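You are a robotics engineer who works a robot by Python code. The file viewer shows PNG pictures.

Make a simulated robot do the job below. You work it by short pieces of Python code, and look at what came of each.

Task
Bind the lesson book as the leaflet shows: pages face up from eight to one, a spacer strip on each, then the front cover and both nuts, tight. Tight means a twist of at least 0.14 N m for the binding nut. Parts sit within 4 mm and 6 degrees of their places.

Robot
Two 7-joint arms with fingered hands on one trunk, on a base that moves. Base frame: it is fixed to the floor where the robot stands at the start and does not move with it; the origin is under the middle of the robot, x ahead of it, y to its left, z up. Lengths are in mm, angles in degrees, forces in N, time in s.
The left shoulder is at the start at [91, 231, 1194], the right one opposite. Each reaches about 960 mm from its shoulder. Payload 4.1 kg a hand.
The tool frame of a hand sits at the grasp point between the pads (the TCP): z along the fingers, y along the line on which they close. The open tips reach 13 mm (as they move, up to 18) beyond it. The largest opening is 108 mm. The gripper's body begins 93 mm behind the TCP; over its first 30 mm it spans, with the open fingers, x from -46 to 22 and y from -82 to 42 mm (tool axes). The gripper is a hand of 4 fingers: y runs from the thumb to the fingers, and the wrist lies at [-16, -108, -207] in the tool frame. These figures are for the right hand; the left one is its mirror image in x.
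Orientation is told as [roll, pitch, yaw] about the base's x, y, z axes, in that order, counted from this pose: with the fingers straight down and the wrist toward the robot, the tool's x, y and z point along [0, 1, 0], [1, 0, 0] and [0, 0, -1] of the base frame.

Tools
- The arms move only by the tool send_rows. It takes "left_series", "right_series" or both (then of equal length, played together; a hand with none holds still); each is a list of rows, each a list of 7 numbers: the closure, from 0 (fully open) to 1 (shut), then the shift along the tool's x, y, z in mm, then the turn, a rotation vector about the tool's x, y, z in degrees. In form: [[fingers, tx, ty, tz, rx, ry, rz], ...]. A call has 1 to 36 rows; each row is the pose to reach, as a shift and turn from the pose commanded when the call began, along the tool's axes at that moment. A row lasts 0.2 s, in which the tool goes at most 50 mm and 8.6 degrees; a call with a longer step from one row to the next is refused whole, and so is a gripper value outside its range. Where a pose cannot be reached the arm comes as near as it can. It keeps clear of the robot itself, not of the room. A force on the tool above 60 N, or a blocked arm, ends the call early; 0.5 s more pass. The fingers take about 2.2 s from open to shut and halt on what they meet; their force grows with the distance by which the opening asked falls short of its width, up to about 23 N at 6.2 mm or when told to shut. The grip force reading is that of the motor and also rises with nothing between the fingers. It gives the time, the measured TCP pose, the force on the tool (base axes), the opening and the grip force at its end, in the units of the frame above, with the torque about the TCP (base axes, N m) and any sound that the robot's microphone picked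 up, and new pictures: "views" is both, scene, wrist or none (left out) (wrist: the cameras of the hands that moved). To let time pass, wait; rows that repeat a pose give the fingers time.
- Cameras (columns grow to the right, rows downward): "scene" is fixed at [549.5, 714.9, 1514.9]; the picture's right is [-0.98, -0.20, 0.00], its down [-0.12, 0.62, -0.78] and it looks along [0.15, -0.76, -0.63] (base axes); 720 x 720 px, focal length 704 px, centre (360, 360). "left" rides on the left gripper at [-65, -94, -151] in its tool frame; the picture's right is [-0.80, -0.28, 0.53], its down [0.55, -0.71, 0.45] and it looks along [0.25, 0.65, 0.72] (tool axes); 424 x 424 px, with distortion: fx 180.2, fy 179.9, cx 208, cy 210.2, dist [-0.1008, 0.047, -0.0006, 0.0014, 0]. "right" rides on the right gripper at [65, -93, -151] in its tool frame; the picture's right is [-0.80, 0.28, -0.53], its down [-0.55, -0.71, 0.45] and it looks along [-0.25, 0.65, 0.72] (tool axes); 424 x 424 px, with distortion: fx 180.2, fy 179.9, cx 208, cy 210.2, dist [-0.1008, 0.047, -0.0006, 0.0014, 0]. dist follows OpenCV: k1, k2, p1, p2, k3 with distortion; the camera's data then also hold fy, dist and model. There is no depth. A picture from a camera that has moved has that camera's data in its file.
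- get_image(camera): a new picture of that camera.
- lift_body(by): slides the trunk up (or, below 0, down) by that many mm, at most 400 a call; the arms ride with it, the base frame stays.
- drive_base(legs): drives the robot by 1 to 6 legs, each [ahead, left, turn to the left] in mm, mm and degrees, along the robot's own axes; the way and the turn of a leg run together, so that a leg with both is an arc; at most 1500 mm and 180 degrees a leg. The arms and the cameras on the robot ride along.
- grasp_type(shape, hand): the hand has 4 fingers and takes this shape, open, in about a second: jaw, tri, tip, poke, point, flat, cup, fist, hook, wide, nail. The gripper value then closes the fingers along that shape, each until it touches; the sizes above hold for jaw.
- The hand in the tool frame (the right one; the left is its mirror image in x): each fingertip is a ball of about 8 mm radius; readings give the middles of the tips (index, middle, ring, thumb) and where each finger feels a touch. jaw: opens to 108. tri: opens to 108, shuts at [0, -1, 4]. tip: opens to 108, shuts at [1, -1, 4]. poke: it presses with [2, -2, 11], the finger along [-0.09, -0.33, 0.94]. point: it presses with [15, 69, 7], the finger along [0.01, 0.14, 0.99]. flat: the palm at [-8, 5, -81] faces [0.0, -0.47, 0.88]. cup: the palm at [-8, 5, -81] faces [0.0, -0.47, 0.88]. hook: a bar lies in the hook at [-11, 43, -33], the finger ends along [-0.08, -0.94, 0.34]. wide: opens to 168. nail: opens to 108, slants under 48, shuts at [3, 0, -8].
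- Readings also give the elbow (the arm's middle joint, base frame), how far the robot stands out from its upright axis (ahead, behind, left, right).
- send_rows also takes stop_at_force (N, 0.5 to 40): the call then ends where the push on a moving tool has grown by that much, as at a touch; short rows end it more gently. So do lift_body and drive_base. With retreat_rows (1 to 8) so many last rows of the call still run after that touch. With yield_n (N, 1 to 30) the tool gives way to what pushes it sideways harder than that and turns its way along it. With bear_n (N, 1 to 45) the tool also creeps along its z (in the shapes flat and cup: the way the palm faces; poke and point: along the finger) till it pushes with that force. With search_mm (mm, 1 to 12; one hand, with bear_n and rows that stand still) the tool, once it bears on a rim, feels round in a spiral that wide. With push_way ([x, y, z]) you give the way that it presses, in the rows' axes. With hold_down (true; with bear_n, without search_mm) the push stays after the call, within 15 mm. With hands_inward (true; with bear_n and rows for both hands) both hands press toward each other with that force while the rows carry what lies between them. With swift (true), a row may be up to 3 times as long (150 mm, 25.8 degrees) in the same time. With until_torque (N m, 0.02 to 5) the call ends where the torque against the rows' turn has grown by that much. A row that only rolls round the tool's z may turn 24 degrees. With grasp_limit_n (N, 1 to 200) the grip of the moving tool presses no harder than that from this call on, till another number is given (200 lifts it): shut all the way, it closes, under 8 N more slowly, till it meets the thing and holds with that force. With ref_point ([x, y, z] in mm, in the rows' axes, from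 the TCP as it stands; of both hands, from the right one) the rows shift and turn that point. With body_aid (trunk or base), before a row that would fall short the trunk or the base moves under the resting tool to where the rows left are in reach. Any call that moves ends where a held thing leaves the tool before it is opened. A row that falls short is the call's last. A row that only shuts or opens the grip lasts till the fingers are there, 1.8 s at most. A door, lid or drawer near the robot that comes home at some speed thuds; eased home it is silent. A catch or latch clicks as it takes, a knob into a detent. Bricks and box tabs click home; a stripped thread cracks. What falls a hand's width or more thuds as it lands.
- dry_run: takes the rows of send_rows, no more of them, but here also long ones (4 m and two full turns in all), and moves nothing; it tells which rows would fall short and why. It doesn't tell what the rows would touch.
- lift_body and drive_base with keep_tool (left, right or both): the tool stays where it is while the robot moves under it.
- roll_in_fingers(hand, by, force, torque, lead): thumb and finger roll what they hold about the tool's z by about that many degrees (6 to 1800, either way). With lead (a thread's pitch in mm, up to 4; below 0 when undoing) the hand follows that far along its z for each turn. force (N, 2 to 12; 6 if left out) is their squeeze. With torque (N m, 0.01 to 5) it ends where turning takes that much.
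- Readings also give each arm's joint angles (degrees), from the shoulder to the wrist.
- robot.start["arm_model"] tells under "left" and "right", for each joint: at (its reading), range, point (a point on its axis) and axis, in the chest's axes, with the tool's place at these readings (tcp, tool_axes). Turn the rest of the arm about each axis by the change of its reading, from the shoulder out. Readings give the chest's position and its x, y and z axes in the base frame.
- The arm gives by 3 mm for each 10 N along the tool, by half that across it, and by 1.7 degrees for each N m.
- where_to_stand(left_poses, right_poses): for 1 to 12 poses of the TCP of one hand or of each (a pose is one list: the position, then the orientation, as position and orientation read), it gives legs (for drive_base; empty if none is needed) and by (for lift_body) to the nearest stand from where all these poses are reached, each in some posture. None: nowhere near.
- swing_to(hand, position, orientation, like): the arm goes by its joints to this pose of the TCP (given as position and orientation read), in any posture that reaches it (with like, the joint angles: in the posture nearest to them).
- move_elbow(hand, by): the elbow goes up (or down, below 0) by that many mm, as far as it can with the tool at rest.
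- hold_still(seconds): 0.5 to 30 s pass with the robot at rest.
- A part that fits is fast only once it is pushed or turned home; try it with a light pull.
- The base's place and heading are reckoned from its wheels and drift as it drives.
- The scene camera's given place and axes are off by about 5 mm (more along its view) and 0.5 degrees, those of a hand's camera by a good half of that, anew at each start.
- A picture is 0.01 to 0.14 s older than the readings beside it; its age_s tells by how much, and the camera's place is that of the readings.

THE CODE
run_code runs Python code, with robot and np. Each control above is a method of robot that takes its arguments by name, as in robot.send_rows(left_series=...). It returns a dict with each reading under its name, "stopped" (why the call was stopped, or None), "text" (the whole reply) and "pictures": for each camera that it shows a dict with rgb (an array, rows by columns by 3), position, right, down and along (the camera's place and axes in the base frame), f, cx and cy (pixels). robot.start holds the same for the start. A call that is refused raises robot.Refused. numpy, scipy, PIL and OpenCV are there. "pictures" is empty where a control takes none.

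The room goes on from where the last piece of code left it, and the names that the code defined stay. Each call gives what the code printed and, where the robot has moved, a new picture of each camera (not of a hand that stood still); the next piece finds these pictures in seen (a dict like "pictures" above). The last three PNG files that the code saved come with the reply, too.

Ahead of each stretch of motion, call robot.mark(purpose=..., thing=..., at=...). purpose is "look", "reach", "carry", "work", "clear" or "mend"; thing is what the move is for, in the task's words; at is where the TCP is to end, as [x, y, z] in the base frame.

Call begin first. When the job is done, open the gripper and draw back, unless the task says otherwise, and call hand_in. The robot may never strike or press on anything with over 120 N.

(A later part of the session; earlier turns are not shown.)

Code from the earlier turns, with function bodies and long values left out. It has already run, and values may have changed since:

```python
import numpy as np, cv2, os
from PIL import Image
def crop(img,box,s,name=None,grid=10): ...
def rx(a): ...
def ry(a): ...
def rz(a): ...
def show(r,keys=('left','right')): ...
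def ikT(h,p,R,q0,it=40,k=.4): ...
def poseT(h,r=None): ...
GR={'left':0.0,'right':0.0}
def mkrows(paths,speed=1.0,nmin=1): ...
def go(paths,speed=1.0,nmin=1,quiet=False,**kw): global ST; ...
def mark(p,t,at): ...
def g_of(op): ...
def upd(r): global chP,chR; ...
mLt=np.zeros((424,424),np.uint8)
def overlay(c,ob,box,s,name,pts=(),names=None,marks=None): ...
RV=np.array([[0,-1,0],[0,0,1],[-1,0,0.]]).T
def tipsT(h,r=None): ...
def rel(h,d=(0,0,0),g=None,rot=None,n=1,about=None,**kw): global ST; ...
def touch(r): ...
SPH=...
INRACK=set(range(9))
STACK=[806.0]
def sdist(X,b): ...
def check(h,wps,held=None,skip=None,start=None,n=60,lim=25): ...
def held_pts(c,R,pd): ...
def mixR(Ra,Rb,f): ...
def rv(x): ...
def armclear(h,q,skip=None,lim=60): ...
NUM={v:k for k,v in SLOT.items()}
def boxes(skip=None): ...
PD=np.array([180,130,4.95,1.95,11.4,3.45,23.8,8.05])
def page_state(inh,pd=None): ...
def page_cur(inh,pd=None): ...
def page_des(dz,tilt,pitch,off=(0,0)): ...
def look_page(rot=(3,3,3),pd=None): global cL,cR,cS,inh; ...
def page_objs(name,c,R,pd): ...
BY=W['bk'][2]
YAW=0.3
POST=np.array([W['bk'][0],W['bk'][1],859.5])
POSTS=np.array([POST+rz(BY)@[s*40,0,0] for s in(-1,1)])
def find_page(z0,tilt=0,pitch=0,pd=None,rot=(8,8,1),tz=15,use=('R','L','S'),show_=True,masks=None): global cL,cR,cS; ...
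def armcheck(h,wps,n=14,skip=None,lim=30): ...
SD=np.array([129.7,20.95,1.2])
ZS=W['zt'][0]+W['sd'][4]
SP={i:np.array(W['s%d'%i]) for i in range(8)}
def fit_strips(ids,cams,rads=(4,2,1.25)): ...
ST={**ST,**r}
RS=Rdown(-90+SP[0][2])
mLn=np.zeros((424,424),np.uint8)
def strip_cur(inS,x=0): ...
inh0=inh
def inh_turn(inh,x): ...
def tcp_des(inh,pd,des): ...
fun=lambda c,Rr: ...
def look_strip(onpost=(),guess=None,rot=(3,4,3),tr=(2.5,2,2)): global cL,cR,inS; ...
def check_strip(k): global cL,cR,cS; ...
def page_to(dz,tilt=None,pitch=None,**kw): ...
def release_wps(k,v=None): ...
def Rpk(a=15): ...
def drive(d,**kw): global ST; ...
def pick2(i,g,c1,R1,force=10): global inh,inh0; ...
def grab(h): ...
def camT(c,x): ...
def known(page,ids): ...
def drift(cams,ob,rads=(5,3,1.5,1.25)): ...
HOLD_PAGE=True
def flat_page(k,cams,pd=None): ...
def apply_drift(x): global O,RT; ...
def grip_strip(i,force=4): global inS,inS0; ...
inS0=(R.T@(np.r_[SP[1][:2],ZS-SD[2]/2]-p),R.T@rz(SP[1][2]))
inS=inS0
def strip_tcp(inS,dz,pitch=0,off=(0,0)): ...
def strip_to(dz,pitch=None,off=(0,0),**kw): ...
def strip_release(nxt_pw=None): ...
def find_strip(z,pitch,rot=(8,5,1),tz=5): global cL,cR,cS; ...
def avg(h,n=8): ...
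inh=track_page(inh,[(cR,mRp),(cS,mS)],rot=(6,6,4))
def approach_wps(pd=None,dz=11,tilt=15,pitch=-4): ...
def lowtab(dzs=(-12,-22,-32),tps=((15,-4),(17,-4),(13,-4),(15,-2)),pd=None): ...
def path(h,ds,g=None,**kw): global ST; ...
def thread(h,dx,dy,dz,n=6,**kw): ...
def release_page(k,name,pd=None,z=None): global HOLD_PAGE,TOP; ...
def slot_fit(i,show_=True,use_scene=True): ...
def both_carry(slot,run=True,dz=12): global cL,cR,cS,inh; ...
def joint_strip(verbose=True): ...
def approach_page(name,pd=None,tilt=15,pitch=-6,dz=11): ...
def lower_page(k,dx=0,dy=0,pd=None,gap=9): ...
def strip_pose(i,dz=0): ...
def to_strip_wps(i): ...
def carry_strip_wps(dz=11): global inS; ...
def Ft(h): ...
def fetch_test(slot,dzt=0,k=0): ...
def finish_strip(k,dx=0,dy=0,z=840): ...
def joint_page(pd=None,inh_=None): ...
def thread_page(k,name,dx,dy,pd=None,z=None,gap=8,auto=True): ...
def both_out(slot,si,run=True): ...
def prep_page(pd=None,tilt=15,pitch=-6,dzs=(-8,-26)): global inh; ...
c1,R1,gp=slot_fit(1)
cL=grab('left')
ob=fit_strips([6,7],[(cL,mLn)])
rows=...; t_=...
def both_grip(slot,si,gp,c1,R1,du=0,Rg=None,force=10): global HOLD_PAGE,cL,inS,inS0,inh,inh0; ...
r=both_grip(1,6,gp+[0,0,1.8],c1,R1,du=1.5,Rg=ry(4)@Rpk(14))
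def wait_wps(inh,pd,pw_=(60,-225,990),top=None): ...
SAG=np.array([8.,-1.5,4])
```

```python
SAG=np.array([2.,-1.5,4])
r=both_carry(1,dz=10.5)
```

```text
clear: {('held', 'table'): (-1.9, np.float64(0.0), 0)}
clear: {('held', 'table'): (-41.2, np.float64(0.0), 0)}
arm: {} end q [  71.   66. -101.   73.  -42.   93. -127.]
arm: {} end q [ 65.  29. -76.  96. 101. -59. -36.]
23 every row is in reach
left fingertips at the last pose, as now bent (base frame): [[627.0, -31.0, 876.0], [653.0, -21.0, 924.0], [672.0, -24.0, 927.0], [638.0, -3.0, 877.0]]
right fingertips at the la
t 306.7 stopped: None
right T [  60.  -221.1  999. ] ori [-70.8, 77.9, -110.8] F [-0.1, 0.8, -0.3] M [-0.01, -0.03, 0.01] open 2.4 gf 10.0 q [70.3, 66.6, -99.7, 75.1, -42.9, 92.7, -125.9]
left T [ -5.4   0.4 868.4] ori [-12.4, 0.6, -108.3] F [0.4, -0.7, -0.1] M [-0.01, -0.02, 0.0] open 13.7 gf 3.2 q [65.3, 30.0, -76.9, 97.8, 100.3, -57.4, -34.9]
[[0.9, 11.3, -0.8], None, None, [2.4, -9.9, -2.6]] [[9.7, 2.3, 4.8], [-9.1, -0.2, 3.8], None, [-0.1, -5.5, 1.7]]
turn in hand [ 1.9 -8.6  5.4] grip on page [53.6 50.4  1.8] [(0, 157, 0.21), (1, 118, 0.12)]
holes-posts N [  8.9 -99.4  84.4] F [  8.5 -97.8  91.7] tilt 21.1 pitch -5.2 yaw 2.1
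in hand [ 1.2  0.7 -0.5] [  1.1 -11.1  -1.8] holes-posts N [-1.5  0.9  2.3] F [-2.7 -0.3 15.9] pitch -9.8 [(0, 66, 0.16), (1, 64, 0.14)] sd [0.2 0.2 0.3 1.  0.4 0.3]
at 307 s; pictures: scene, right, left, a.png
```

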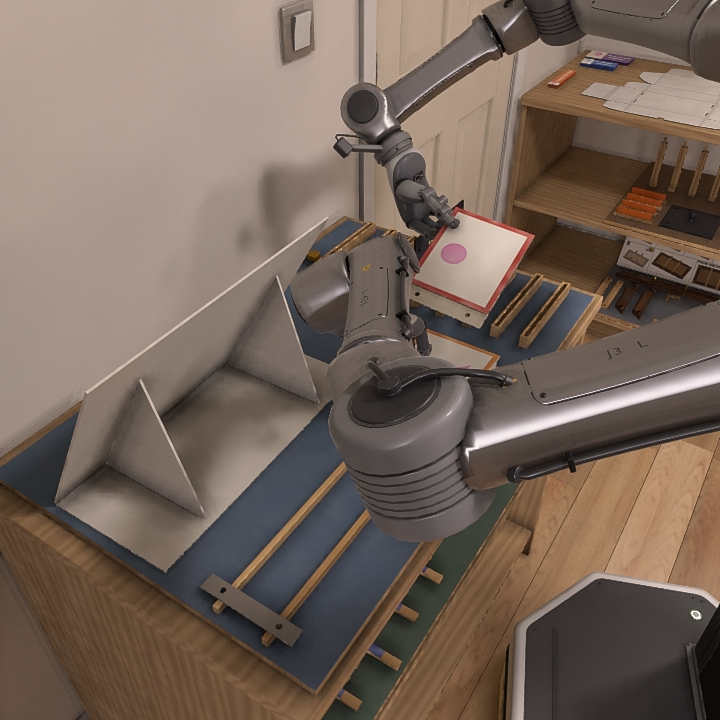

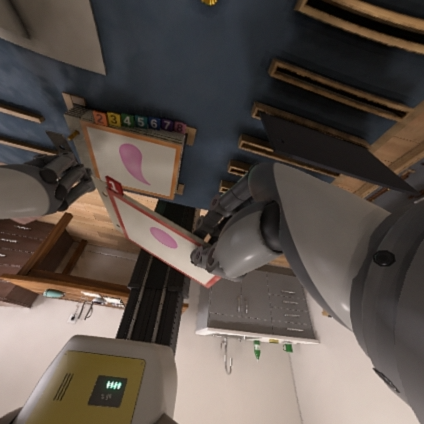

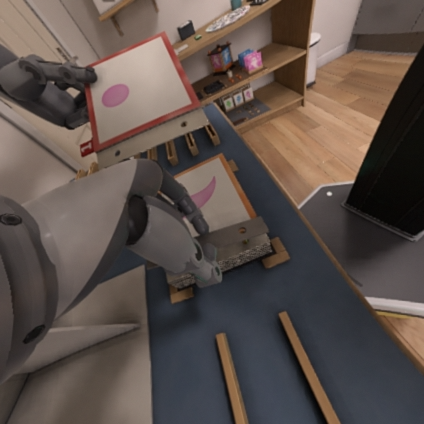

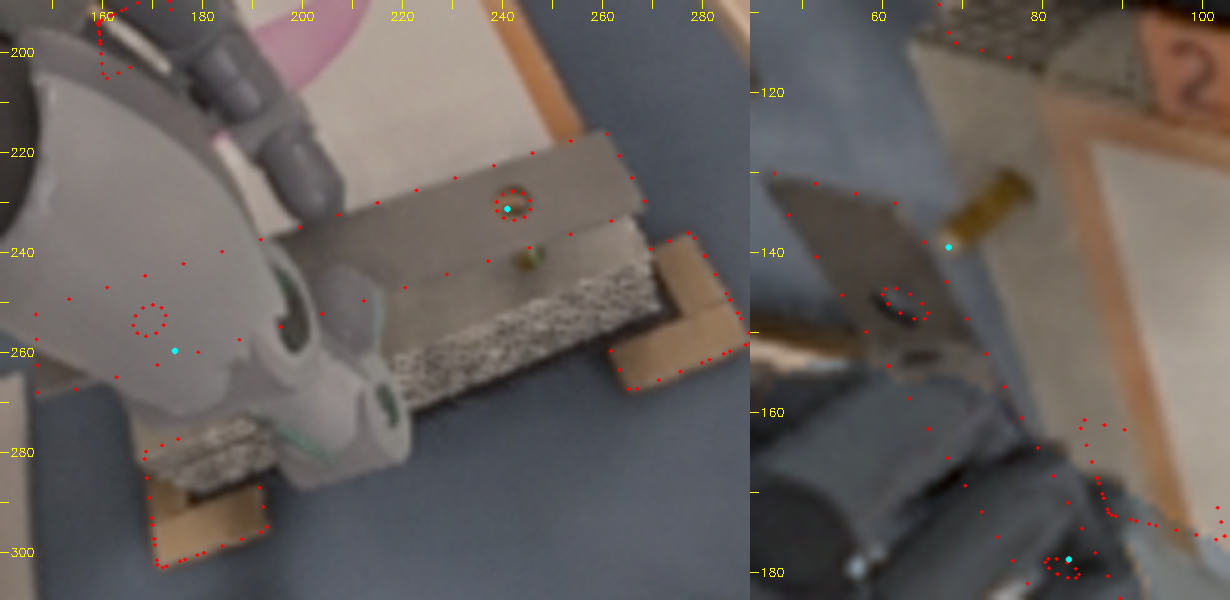

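```python
c_,Rs=strip_cur(inS); roll=np.degrees(np.arcsin(Rs[2,1]))
for pit in(-7,-5.5,-4):
  for dz in(5,-16):
    Rd=rz(BY)@ry(pit)@rx(roll); Rt=Rd@inS[1].T; t=POST+[.4,0,dz]-Rt@inS[0]
    q,e,mg=ikT('left',t,Rt,np.array(ST['left_joint angles']),it=15,k=0); sp_=SPH*[-1,1,1,1]; X=t+sp_[:,:3]@Rt.T
    print(pit,dz,armclear('left',q,lim=60),{k:round(float((sdist(X,b)-sp_[:,3]).min())) for k,b in boxes().items() if (sdist(X,b)-sp_[:,3]).min()<40})
```

```text
-7 5 {'board': (50, 9)} {'stack': 9, 'postN': 19, 'postF': 23}
-7 -16 {'board': (55, 9), 'fin': (60, 9)} {'table': 25, 'stack': -12, 'postN': 19, 'postF': 7}
-5.5 5 {'board': (46, 9)} {'stack': 8, 'postN': 19, 'postF': 23}
-5.5 -16 {'board': (51, 9), 'fin': (56, 9)} {'table': 25, 'stack': -13, 'postN': 19, 'postF': 6}
-4 5 {'board': (41, 9), 'fin': (60, 9)} {'fin': 40, 'stack': 8, 'postN': 19, 'postF': 22}
-4 -16 {'board': (48, 9), 'fin': (53, 9)} {'table': 24, 'fin': 40, 'stack': -13, 'postN': 19, 'postF': 5}
at 307 s; pictures: none, as the robot has not moved
```

```python
r=strip_to(5.5,-4,off=(.4,0),n=3)
look_strip(rot=(2,4,2),tr=(1.5,1.5,1.5))
```

```text
t 307.8 stopped: None
left T [ -1.7   0.5 865. ] ori [-18.5, 0.8, -107.9] F [0.5, 0.5, 0.3] M [0.0, 0.03, -0.04] open 13.7 gf 3.4 q [65.6, 27.2, -75.7, 91.2, 106.1, -62.3, -36.9]
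in hand [ 0.2  0.4 -0.9] [  0.1 -10.7  -2.1] holes-posts N [0.9 1.1 3.9] F [0.8 0.3 8.7] pitch -3.4 [(0, 64, 0.15), (1, 64, 0.17)] sd [0.2 0.2 0.4 1.  0.4 0.3]
at 308 s; pictures: scene, left, a.png
```

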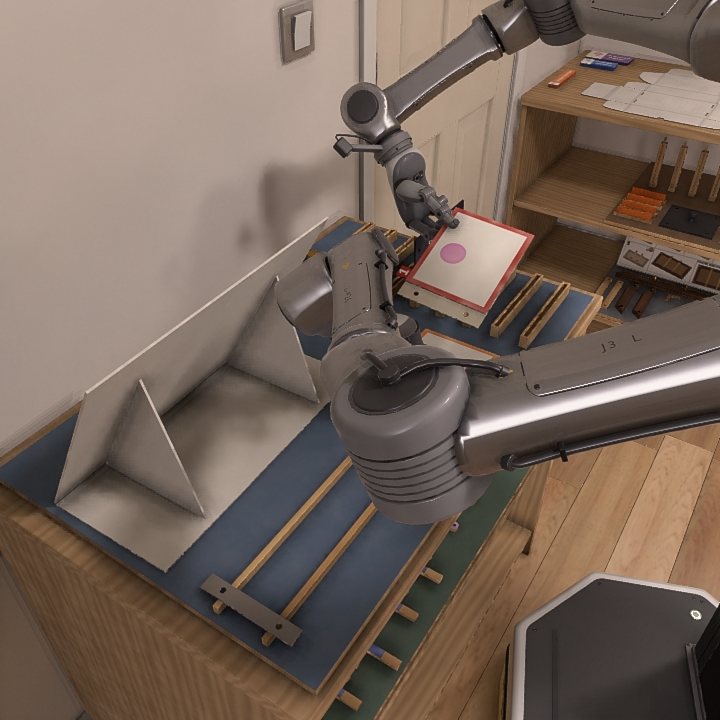

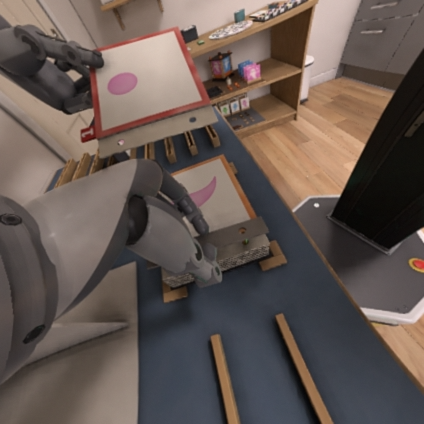

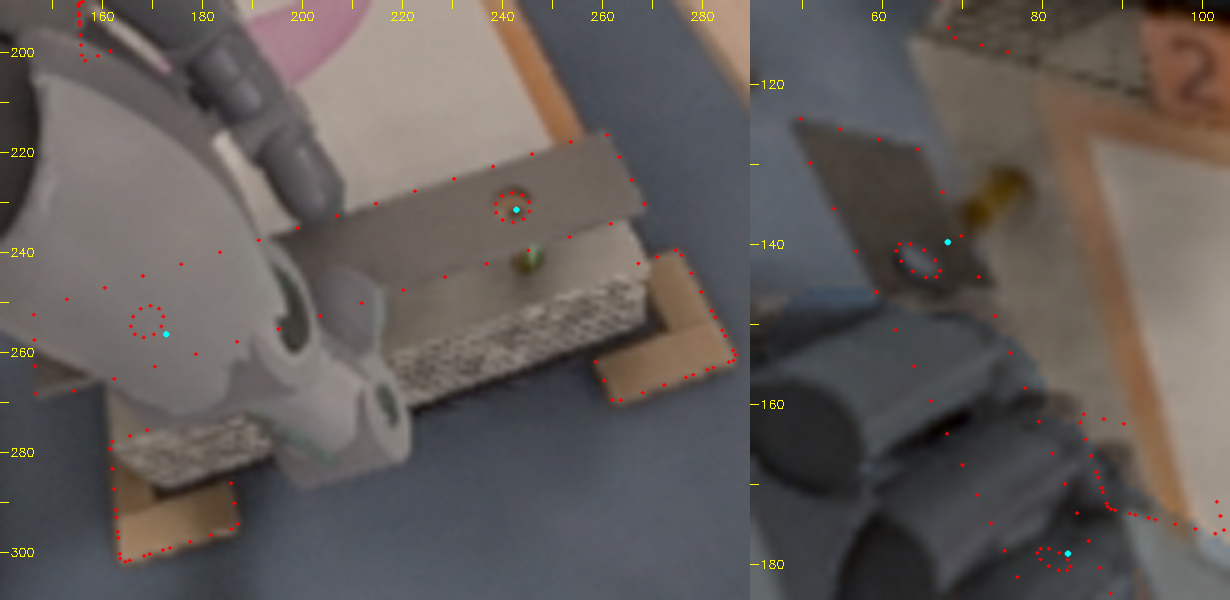

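```python
r=thread('left',-.3,-.7,-15,n=4); print(Ft('left'))
look_strip(rot=(3,6,2),tr=(1.5,1.5,2))
```

```text
t 309.3 stopped: None
left T [ -1.6  -0.9 850.2] ori [-18.4, 1.0, -107.8] F [-0.6, 1.0, 3.3] M [-0.02, -0.02, -0.01] open 14.2 gf 2.7 q [64.5, 26.2, -76.1, 89.7, 105.3, -62.0, -38.0]
[-0.9  0.7  3.3]
in hand [-1.   0.6 -1.7] [  2.  -18.   -3.1] holes-posts N [  0.8   0.2 -14.8] F [-0.5 -2.3  0. ] pitch -10.7 [(0, 64, 0.13), (1, 60, 0.16)] sd [0.2 0.2 0.3 1.  0.3 0.3]
at 309 s; pictures: scene, left, a.png
```

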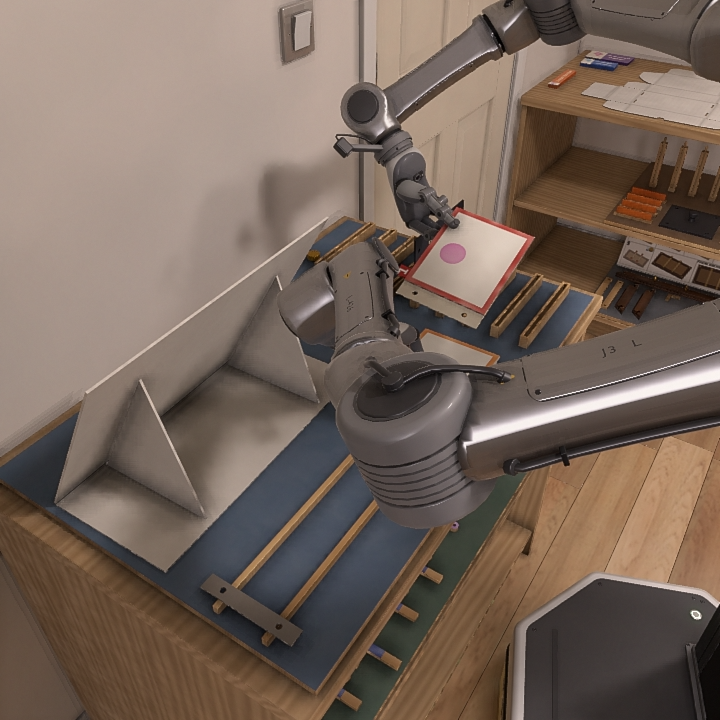

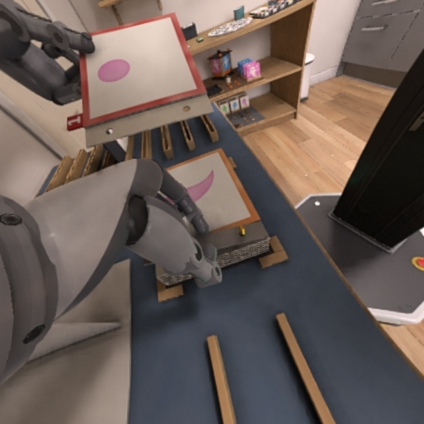

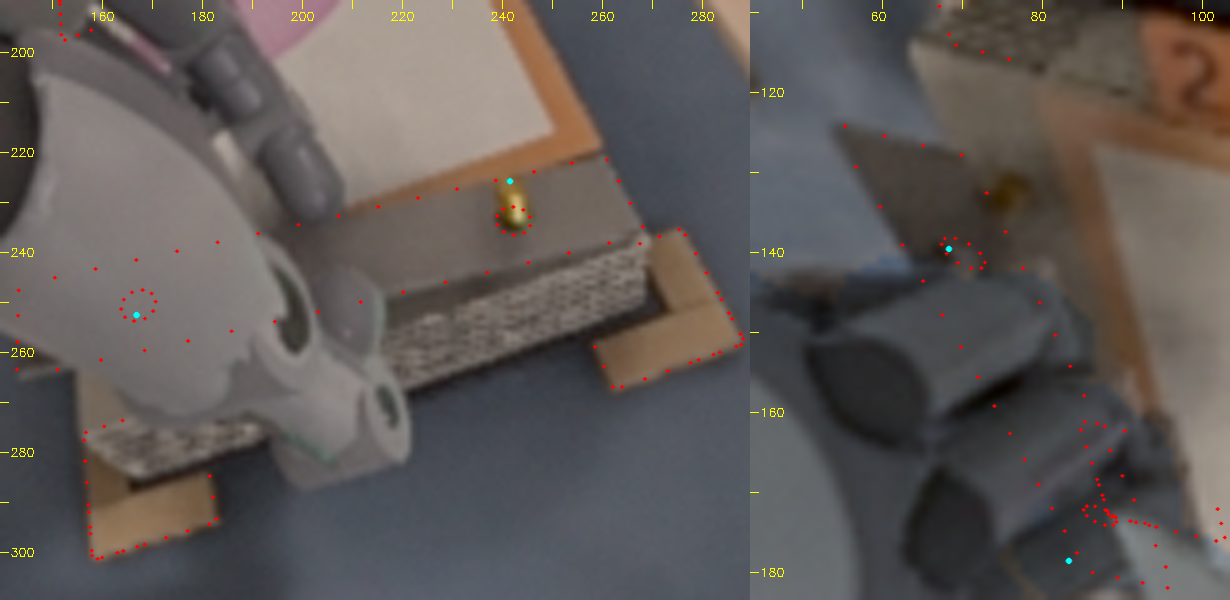

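```python
r=rel('left',(.2,.4,.6),rot=(0,0,1.7),about=POSTS[0],n=3); print(Ft('left'))
look_strip(rot=(3,6,2),tr=(1.5,1.5,2))
```

```text
t 310.4 stopped: None
left T [ -3.3   0.4 850.3] ori [-18.4, 0.6, -106.0] F [-0.8, 0.1, 0.2] M [0.02, 0.0, 0.01] open 14.2 gf 4.1 q [64.0, 27.0, -76.0, 90.6, 104.7, -60.7, -36.5]
[-0.8 -0.2  0.2]
in hand [ 1.   0.6 -1. ] [  3.  -16.1  -2.7] holes-posts N [  0.6   0.3 -14.7] F [-0.4  0.8 -2.5] pitch -8.8 [(0, 63, 0.11), (1, 61, 0.14)] sd [0.2 0.2 0.4 1.  0.4 0.4]
at 310 s; pictures: scene, a.png
```

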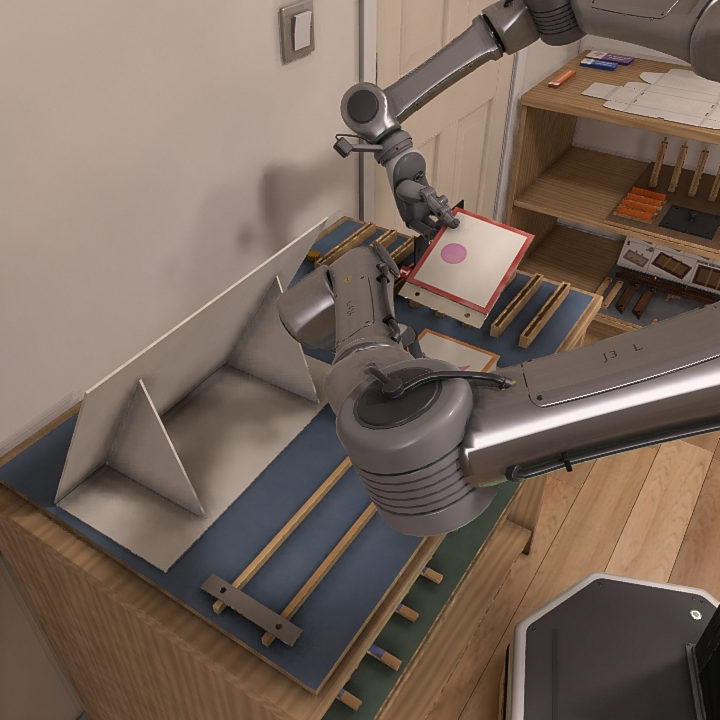

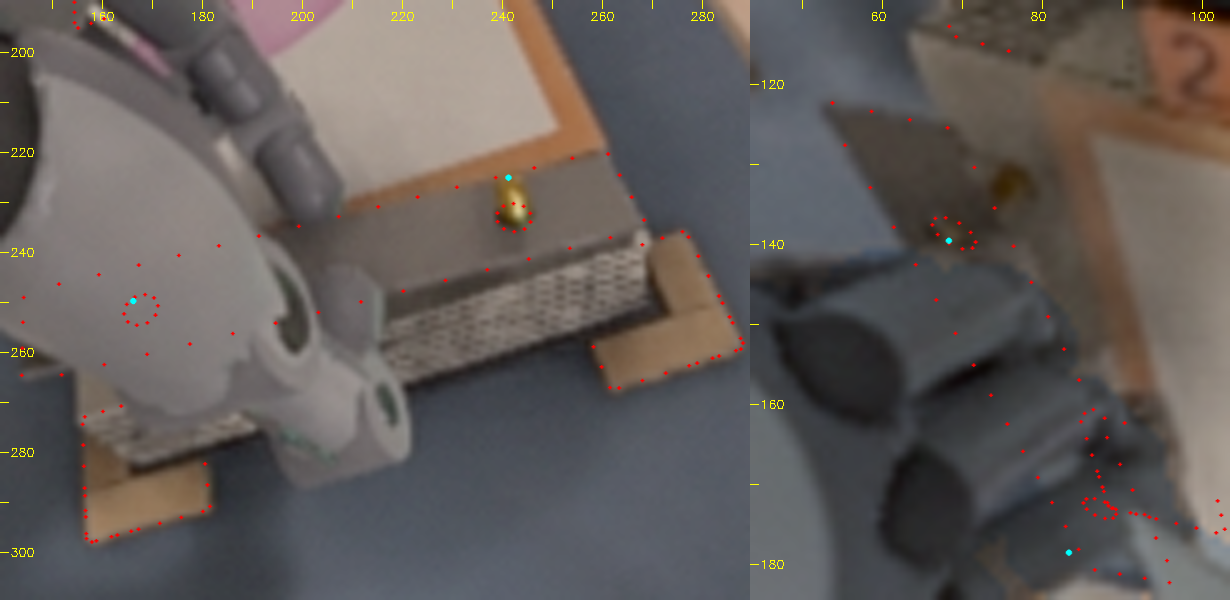

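```python
r=path('left',[(.1,-.3,-1.5),(.2,-.3,-3.5),(.2,-.3,-6)],stop_at_force=4); print(Ft('left'))
look_strip(rot=(3,7,2),tr=(1.5,1.5,2))
```

```text
t 311.5 stopped: None
left T [ -2.    0.8 843.8] ori [-18.5, 0.7, -106.0] F [0.0, 0.3, -0.6] M [0.0, 0.01, -0.01] open 13.5 gf 4.0 q [63.6, 26.5, -76.1, 89.7, 104.6, -60.7, -37.1]
[-0.1  0.3 -0.6]
in hand [ 0.7  0.7 -1.2] [  1.8 -10.7  -2.9] holes-posts N [  1.2   0.6 -17.1] F [  1.1   1.  -12.4] pitch -3.4 [(0, 64, 0.24), (1, 58, 0.13)] sd [0.2 0.3 0.4 1.1 0.5 0.4]
at 312 s; pictures: scene, left, a.png
```

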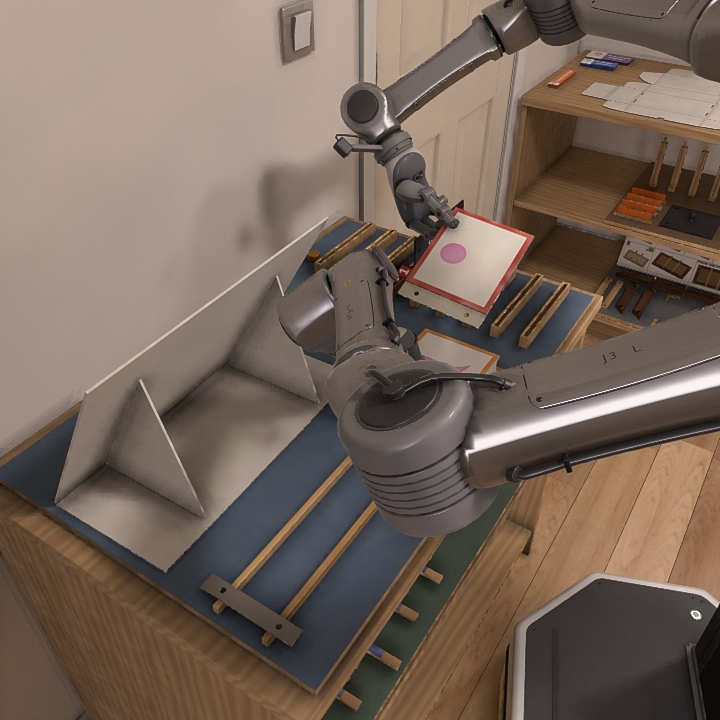

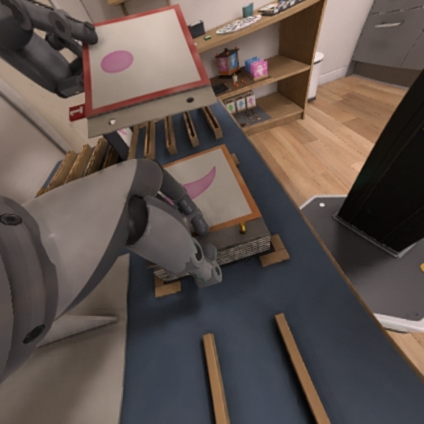

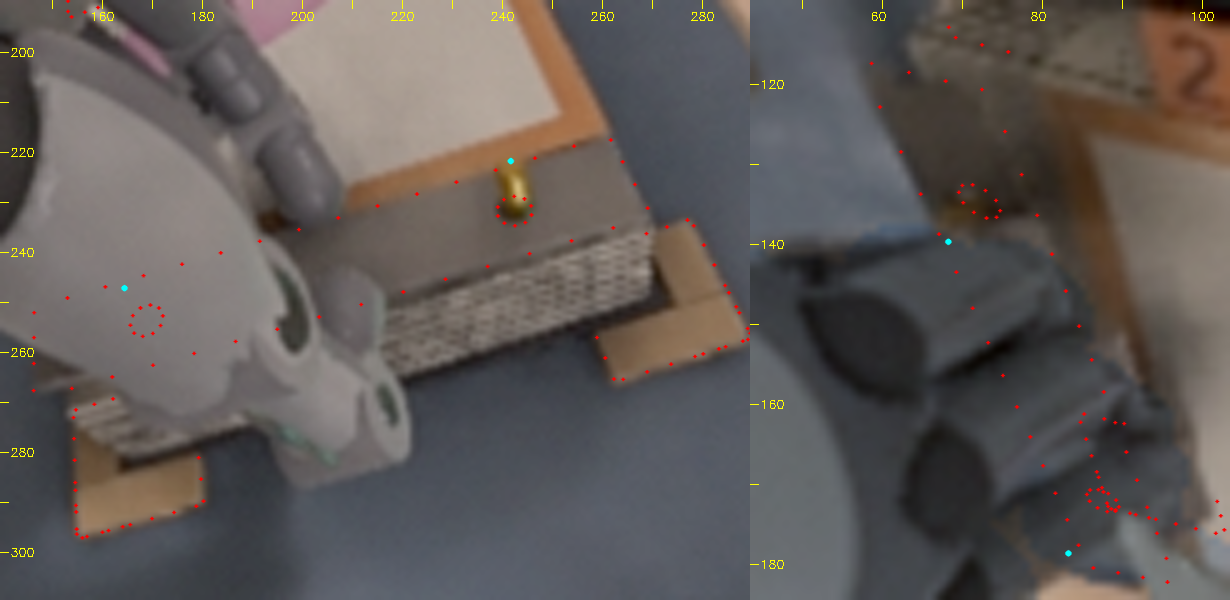

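```python
r=strip_release(); check_strip(6)
prep_page(dzs=(-11,),tilt=13,pitch=-3); print(POST,BY)
```

```text
t 313.0 stopped: None
left T [ -2.    1.  843.8] ori [-18.5, 0.7, -106.0] F [-0.5, -0.4, 0.3] M [-0.01, 0.01, 0.02] open 29.2 gf 0.2 q [63.6, 26.5, -76.1, 89.7, 104.6, -60.7, -37.1]
t 315.3 stopped: None
left T [ 40.8 130.  860.8] ori [3.6, 8.5, -89.7] F [0.4, 0.0, 0.0] M [0.01, -0.01, 0.0] open 29.2 gf 0.1 q [64.2, 43.0, -81.8, 105.2, 74.9, -47.4, -16.7]
strip centre [ -2.   -1.2 837.5] ends z 836.2 838.8 [(0, 74, 0.17), (1, 65, 0.16)]
posts [-2.06, -0.63, 1.09] [0.23, 0.28, 0.24] was [-2.42, -0.19, 0.32] [(0, 69, 0.26), (1, 72, 0.14)]
turn in hand [ 2.4 -7.7  3.6] grip on page [54.5 49.4  1.2] [(0, 156, 0.2), (1, 125, 0.18), (2, 88, 0.21)]
holes-posts N [ 14.1 -95.   85.8] F [ 13.7 -95.6  94.5] tilt 19.8 pitch -6.3 yaw 0.5
clear: {('hand', 'pg4'): (10.7, np.float64(0.34), 7), ('held', 'postN'): (9.9, np.float64(1.0), 1), ('held', 'postF'): (13.3, np.float64(1.0), 5), ('held', 'stack'): (22.5, np.float64(1.0), 0), ('hand', 'stack'): (24.3, np.float64(1.0), 5)}
arm: {} end q [  62.   48.  -99.   58.  -38.   89. -134.]
-11 13 -3 [  51. -130.  880.] [  49.   43.  -70.   52.  -61.  100. -128.] {} {'stack': 9}
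[ -2.1  -0.6 859.5] 0.974542958029505
at 315 s; pictures: scene, left, a.png
```

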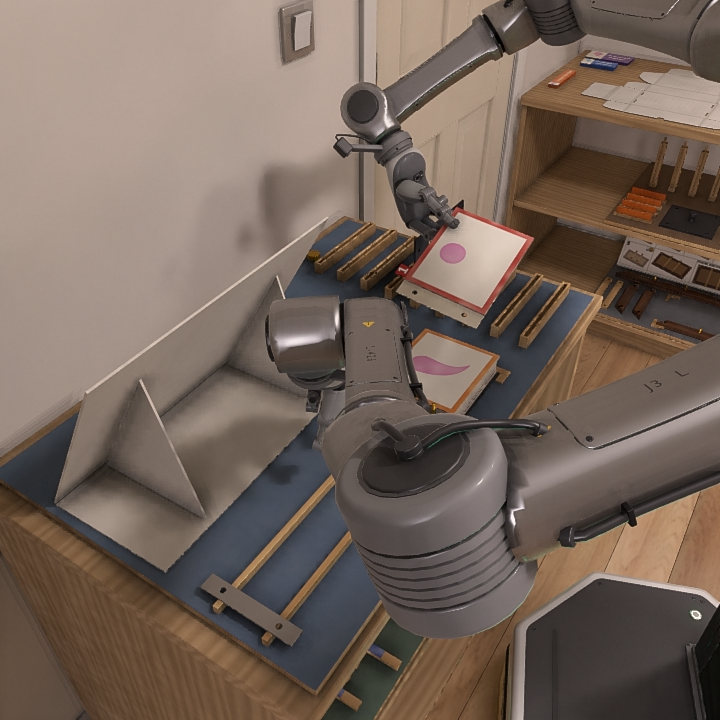

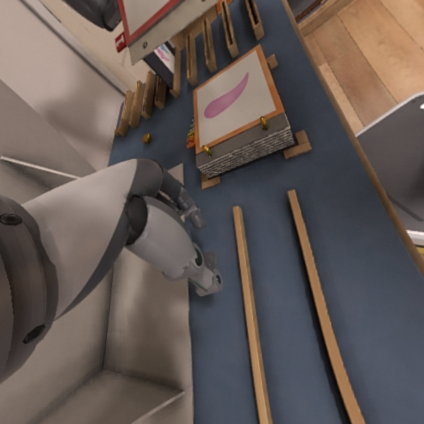

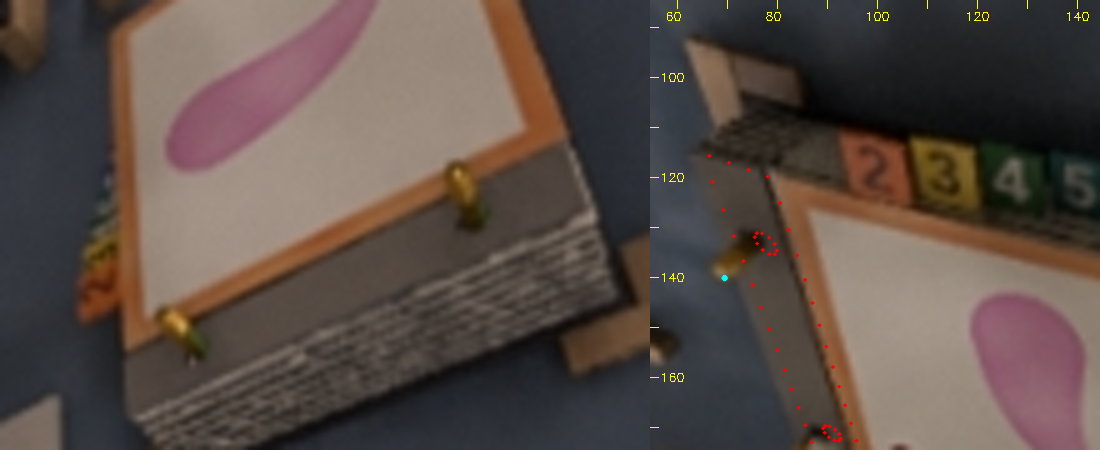

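```python
def approach_wps(pd=None,dz=11,tilt=15,pitch=-4):
    pd=PD if pd is None else pd
    p,R=poseT('right'); t,Rt=tcp_des(inh,pd,page_des(dz,tilt,pitch))
    return [(t+[2,-12,52],mixR(R,Rt,.7),1.),(t,Rt,1.)]
w=approach_wps(dz=9,tilt=14,pitch=-3.5); check('right',w,held_pts(*inh,PD)); armcheck('right',w)
r=approach_page('page 1',dz=9,tilt=14,pitch=-3.5)
```

```text
clear: {('hand', 'pg4'): (23.0, np.float64(0.27), 7), ('held', 'postN'): (8.7, np.float64(1.0), 1), ('held', 'postF'): (12.0, np.float64(1.0), 5), ('held', 'stack'): (19.7, np.float64(1.0), 0)}
arm: {} end q [  63.   49.  -99.   59.  -39.   89. -133.]
t 317.8 stopped: None
right T [  50.7 -129.5  902.8] ori [-94.5, 83.3, -133.3] F [-1.0, -1.4, 0.0] M [-0.04, -0.04, -0.02] open 4.1 gf 10.1 q [63.8, 49.4, -100.3, 60.9, -38.3, 87.9, -132.2]
{}
turn in hand [ 3.5 -8.   3.9] grip on page [54.2 48.8  2.1] [(0, 126, 0.2), (1, 171, 0.12), (2, 86, 0.13)]
holes-posts N [ 0.4 -1.8  3.9] F [ 0.1 -1.  10.1] tilt 14.4 pitch -4.5 yaw 1.5
at 318 s; pictures: scene, right, a.png
```

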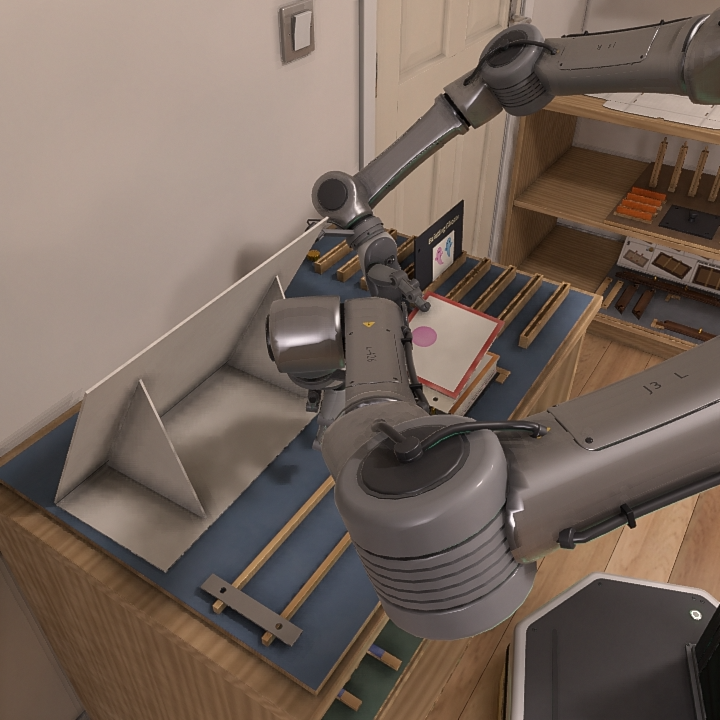

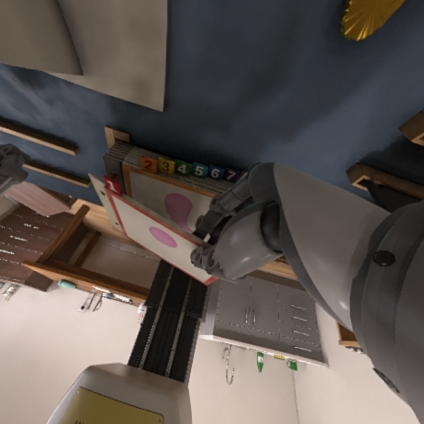

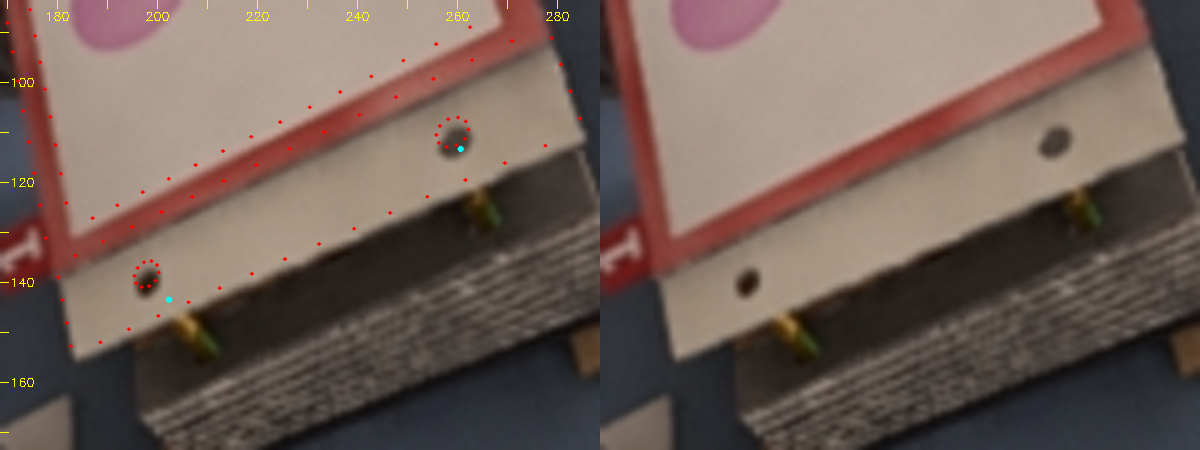

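```python
r=page_to(6,14,-3.3,n=2); look_page()
D=page_state(inh)-POSTS
if np.abs(D[:,:2]-[.3,.2]).max()<1.3 and abs(D[0,1]-D[1,1])<1.0:
    r=thread_page(7,'page 1',float(.3-D[:,0].mean()),float(.2-D[:,1].mean()),gap=6.5,auto=False)
```

```text
t 319.4 stopped: None
right T [  50.  -128.8  899.8] ori [-106.2, 83.2, -145.4] F [0.0, 0.5, -1.5] M [-0.04, -0.04, 0.0] open 3.9 gf 9.7 q [63.0, 48.9, -100.0, 59.9, -37.5, 88.6, -132.7]
{}
turn in hand [ 3.3 -8.   3.9] grip on page [54.  49.2  1.6] [(0, 126, 0.18), (1, 172, 0.12), (2, 83, 0.13)]
holes-posts N [-0.3  0.1  4.8] F [-0.5 -0.   9.1] tilt 13.9 pitch -3.1 yaw 0.9
holes-posts N [-0.3  0.1  4.8] F [-0.5 -0.   9.1] tilt 13.9 pitch -3.1 yaw 0.9
holes-posts N [-0.3  0.1  4.8] F [-0.5 -0.   9.1] tilt 13.9 pitch -3.1 yaw 0.9
t 321.3 stopped: None
right T [  49.4 -128.6  885.2] ori [-106.5, 83.3, -145.5] F [0.7, 0.0, -0.4] M [-0.02, 0.0, 0.01] open 3.6 gf 10.7 q [61.8, 47.3, -100.1, 57.4, -37.8, 88.6, -134.0]
[ 0.7  0.3 -0.4] {}
turn in hand [ 3.7 -8.1  3.4] grip on page [54.2 48.9  2.8] [(0, 126, 0.18), (1, 179, 0.12), (2, 81, 0.13)]
holes-posts N [  0.1   0.5 -11.8] F [-0.1  0.2 -6.8] tilt 13.9 pitch -3.6 yaw 0.7
holes-posts N [  0.1   0.5 -11.8] F [-0.1  0.2 -6.8] tilt 13.9 pitch -3.6 yaw 0.7
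True
at 321 s; pictures: scene, right, a.png
```

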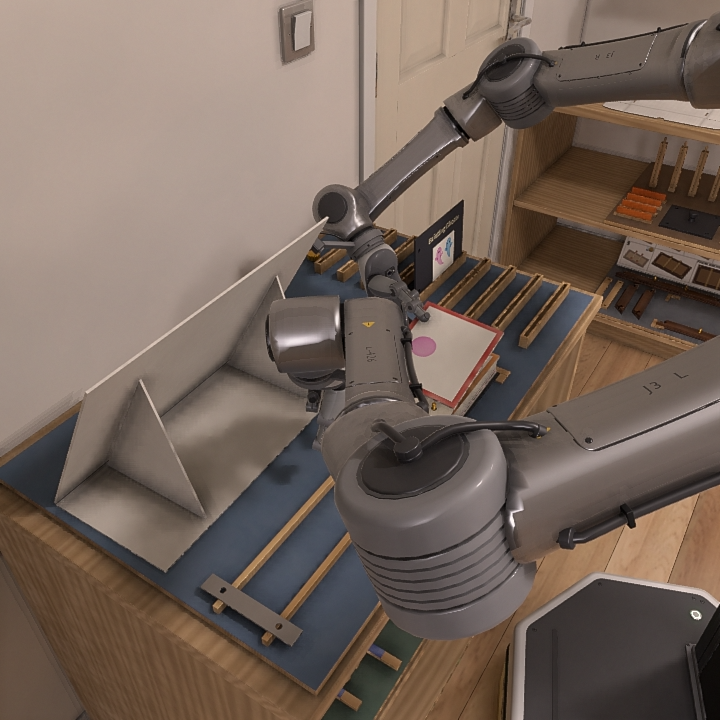

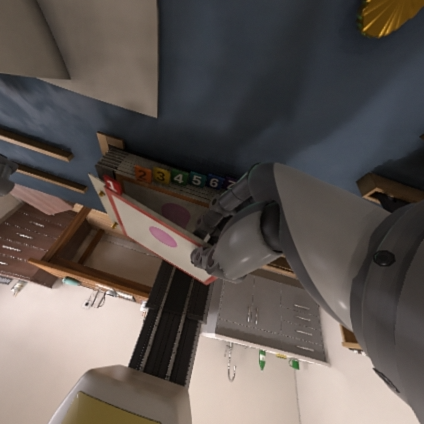

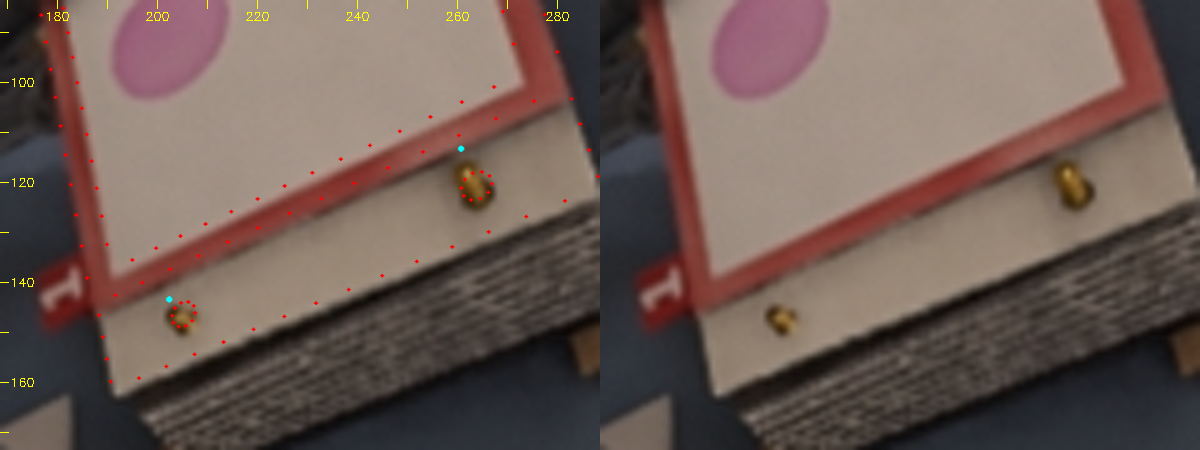

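```python
Rq=rz(BY)@RS; g=g_of(5)
c_,Rp=page_cur(inh); zt=c_[2]+(-(Rp[0,2]*(15-c_[0])+Rp[1,2]*(6-c_[1]))+1.0)/Rp[2,2]; print('spine top',zt)
t=np.array([15,6,zt+3.5]); p,R=poseT('left')
wL=[(np.array([22,52,874.]),mixR(R,Rq,.7),g_of(14)),(t+[0,6,10],Rq,g),(t,Rq,g)]
armcheck('left',wL)
mark('reach','page 1',t)
r=go({'left':wL},speed=.5); print(r['left_fingertips'],Ft('left'))
look_page(rot=(2,2,1))
w=release_wps((873-843)/5); check('right',w); armcheck('right',w)
cR,cL=grab('right'),grab('left')
Image.fromarray(np.hstack([crop(cL['rgb'],(160,180,300,290),6,grid=0),crop(cR['rgb'],(50,130,150,240),6,grid=0)])).save('a.png')
```

```text
spine top 850.8219772175142
arm: {} end q [ 65.  32. -81. 102.  89. -48. -35.]
t 323.6 stopped: None
left T [ 15.8   6.6 853.1] ori [0.3, 0.4, -109.1] F [0.3, 0.6, -0.8] M [0.0, -0.02, 0.04] open 6.9 gf 4.0 q [64.7, 32.5, -80.8, 102.9, 87.9, -47.6, -34.4]
[[-3.0, 8.8, -9.6], [8.8, -4.7, -53.9], [26.7, -7.3, -62.7], [-2.4, -9.2, -9.7]] [ 0.1  0.7 -0.8]
turn in hand [ 4.3 -8.3  3.3] grip on page [54.  49.1  3.1] [(0, 119, 0.28), (1, 122, 0.1), (2, 77, 0.16)]
holes-posts N [  0.4   0.1 -13.6] F [ 0.2 -0.3 -7.8] tilt 14.1 pitch -4.2 yaw 0.7
clear: {('hand', 'stack'): (10.9, np.float64(0.81), 0), ('hand', 'board'): (13.6, np.float64(0.78), 16)}
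arm: {} end q [  71.   50. -104.   62.  -52.   76. -124.]
at 324 s; pictures: scene, left, a.png
```

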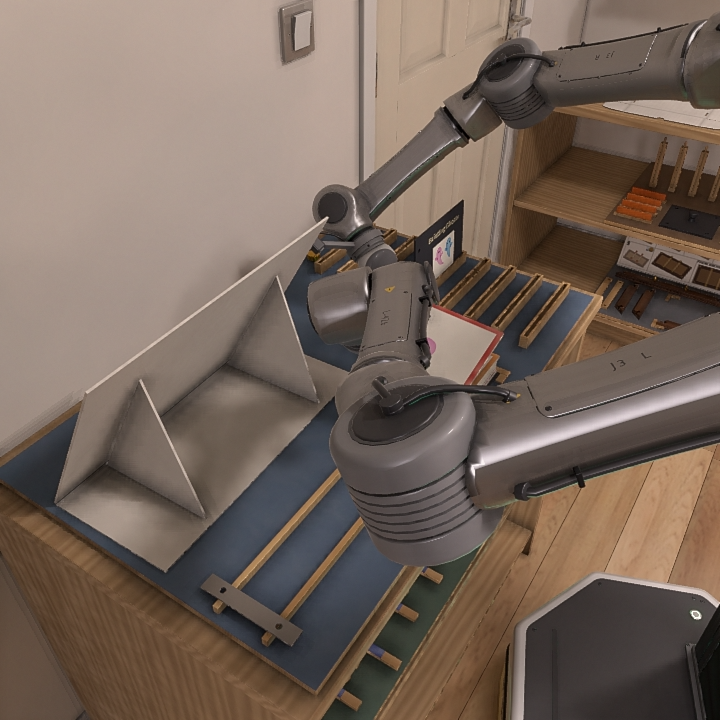

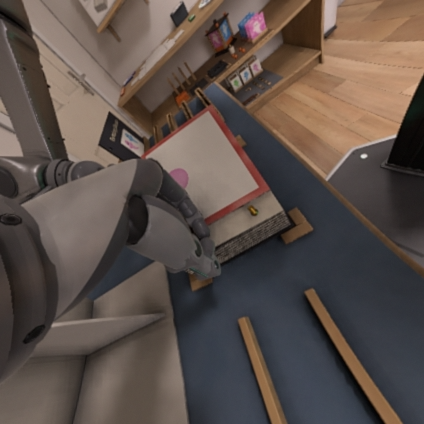

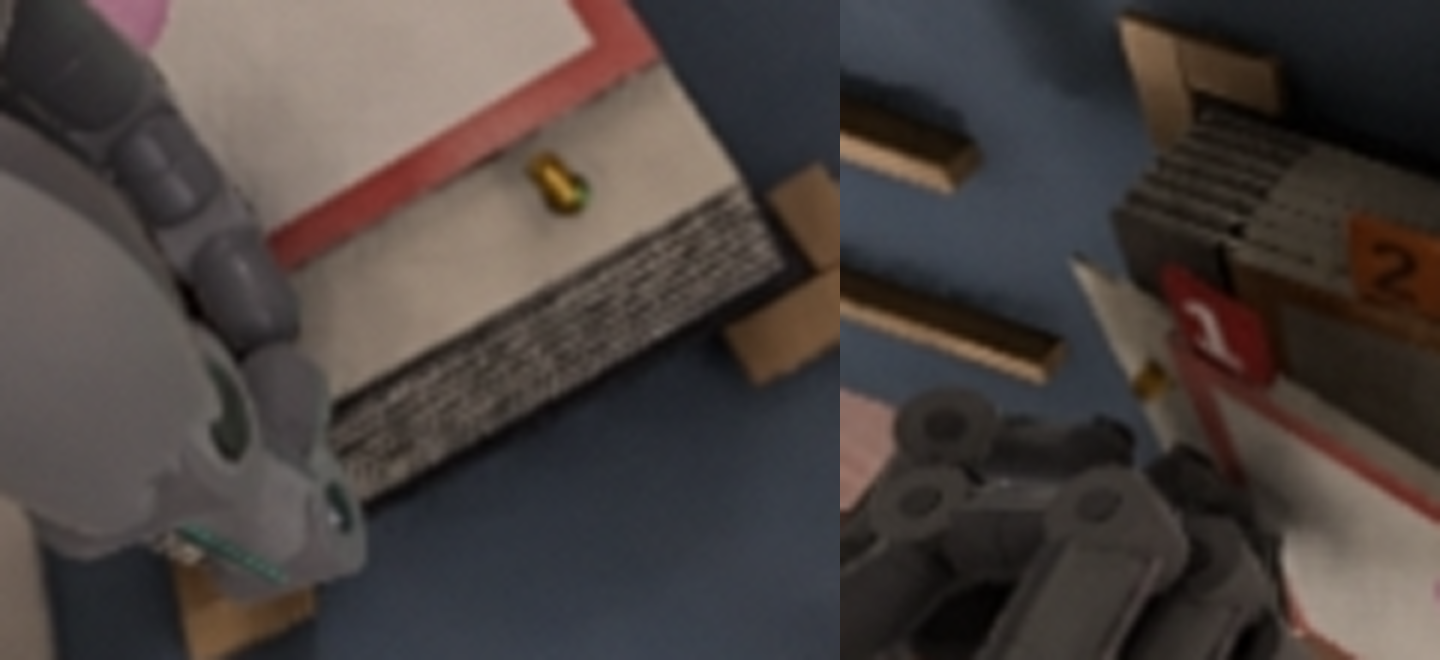

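```python
def release_held(name,z,zl):
    global ST,HOLD_PAGE
    w=release_wps((z-843)/5); GR['right']=g_of(15)
    rows=mkrows({'right':w},.35); n=len(rows['right_series']); p,R=poseT('left')
    rows['left_series']=[[float(GR['left'])]+list(map(float,R.T@[0,0,(zl-p[2])*min(1,(i+1)/(n*.45))]))+[0,0,0] for i in range(n)]
    mark('carry',name,w[-1][0]); r=robot.send_rows(**rows); ST={**ST,**r}; GR['right']=w[-1][2]; show(r); upd(r); HOLD_PAGE=False; return r
r=release_held('page 1',873,846)
mLt_=mLt; mLt=mLn
TOP=find_page(841.7,0,0,rot=(6,4,1),tz=6,use=('L','S'),show_=False); STACK[0]=846; mLt=mLt_
Image.fromarray(np.hstack([overlay(cL,page_objs('pg',*TOP,PD),(130,90,310,290),4,None),crop(cR['rgb'],(30,170,230,330),5,grid=0)])).save('a.png')
```

```text
t 326.9 stopped: None
left T [ 16.2   5.4 846.9] ori [0.3, 0.4, -109.1] F [-0.3, -1.0, 0.1] M [-0.03, -0.01, 0.0] open 6.1 gf 0.0 q [64.2, 32.0, -81.1, 102.1, 87.5, -47.3, -34.9]
right T [ 107.6 -137.8  869.8] ori [-23.2, 64.3, -63.7] F [-0.2, 0.3, 0.1] M [0.03, 0.03, -0.02] open 21.3 gf 0.0 q [70.8, 50.7, -104.0, 63.1, -52.9, 75.4, -122.5]
holes [-41.8  -1.9 840.7] [ 38.2  -1.4 840.5] tilt 0.1 pitch 0.2 corners z [np.float64(839.8), np.float64(839.4), np.float64(840.2), np.float64(839.8)] [(0, 120, 0.15), (1, 66, 0.11)]
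at 327 s; pictures: scene, right, left, a.png
```

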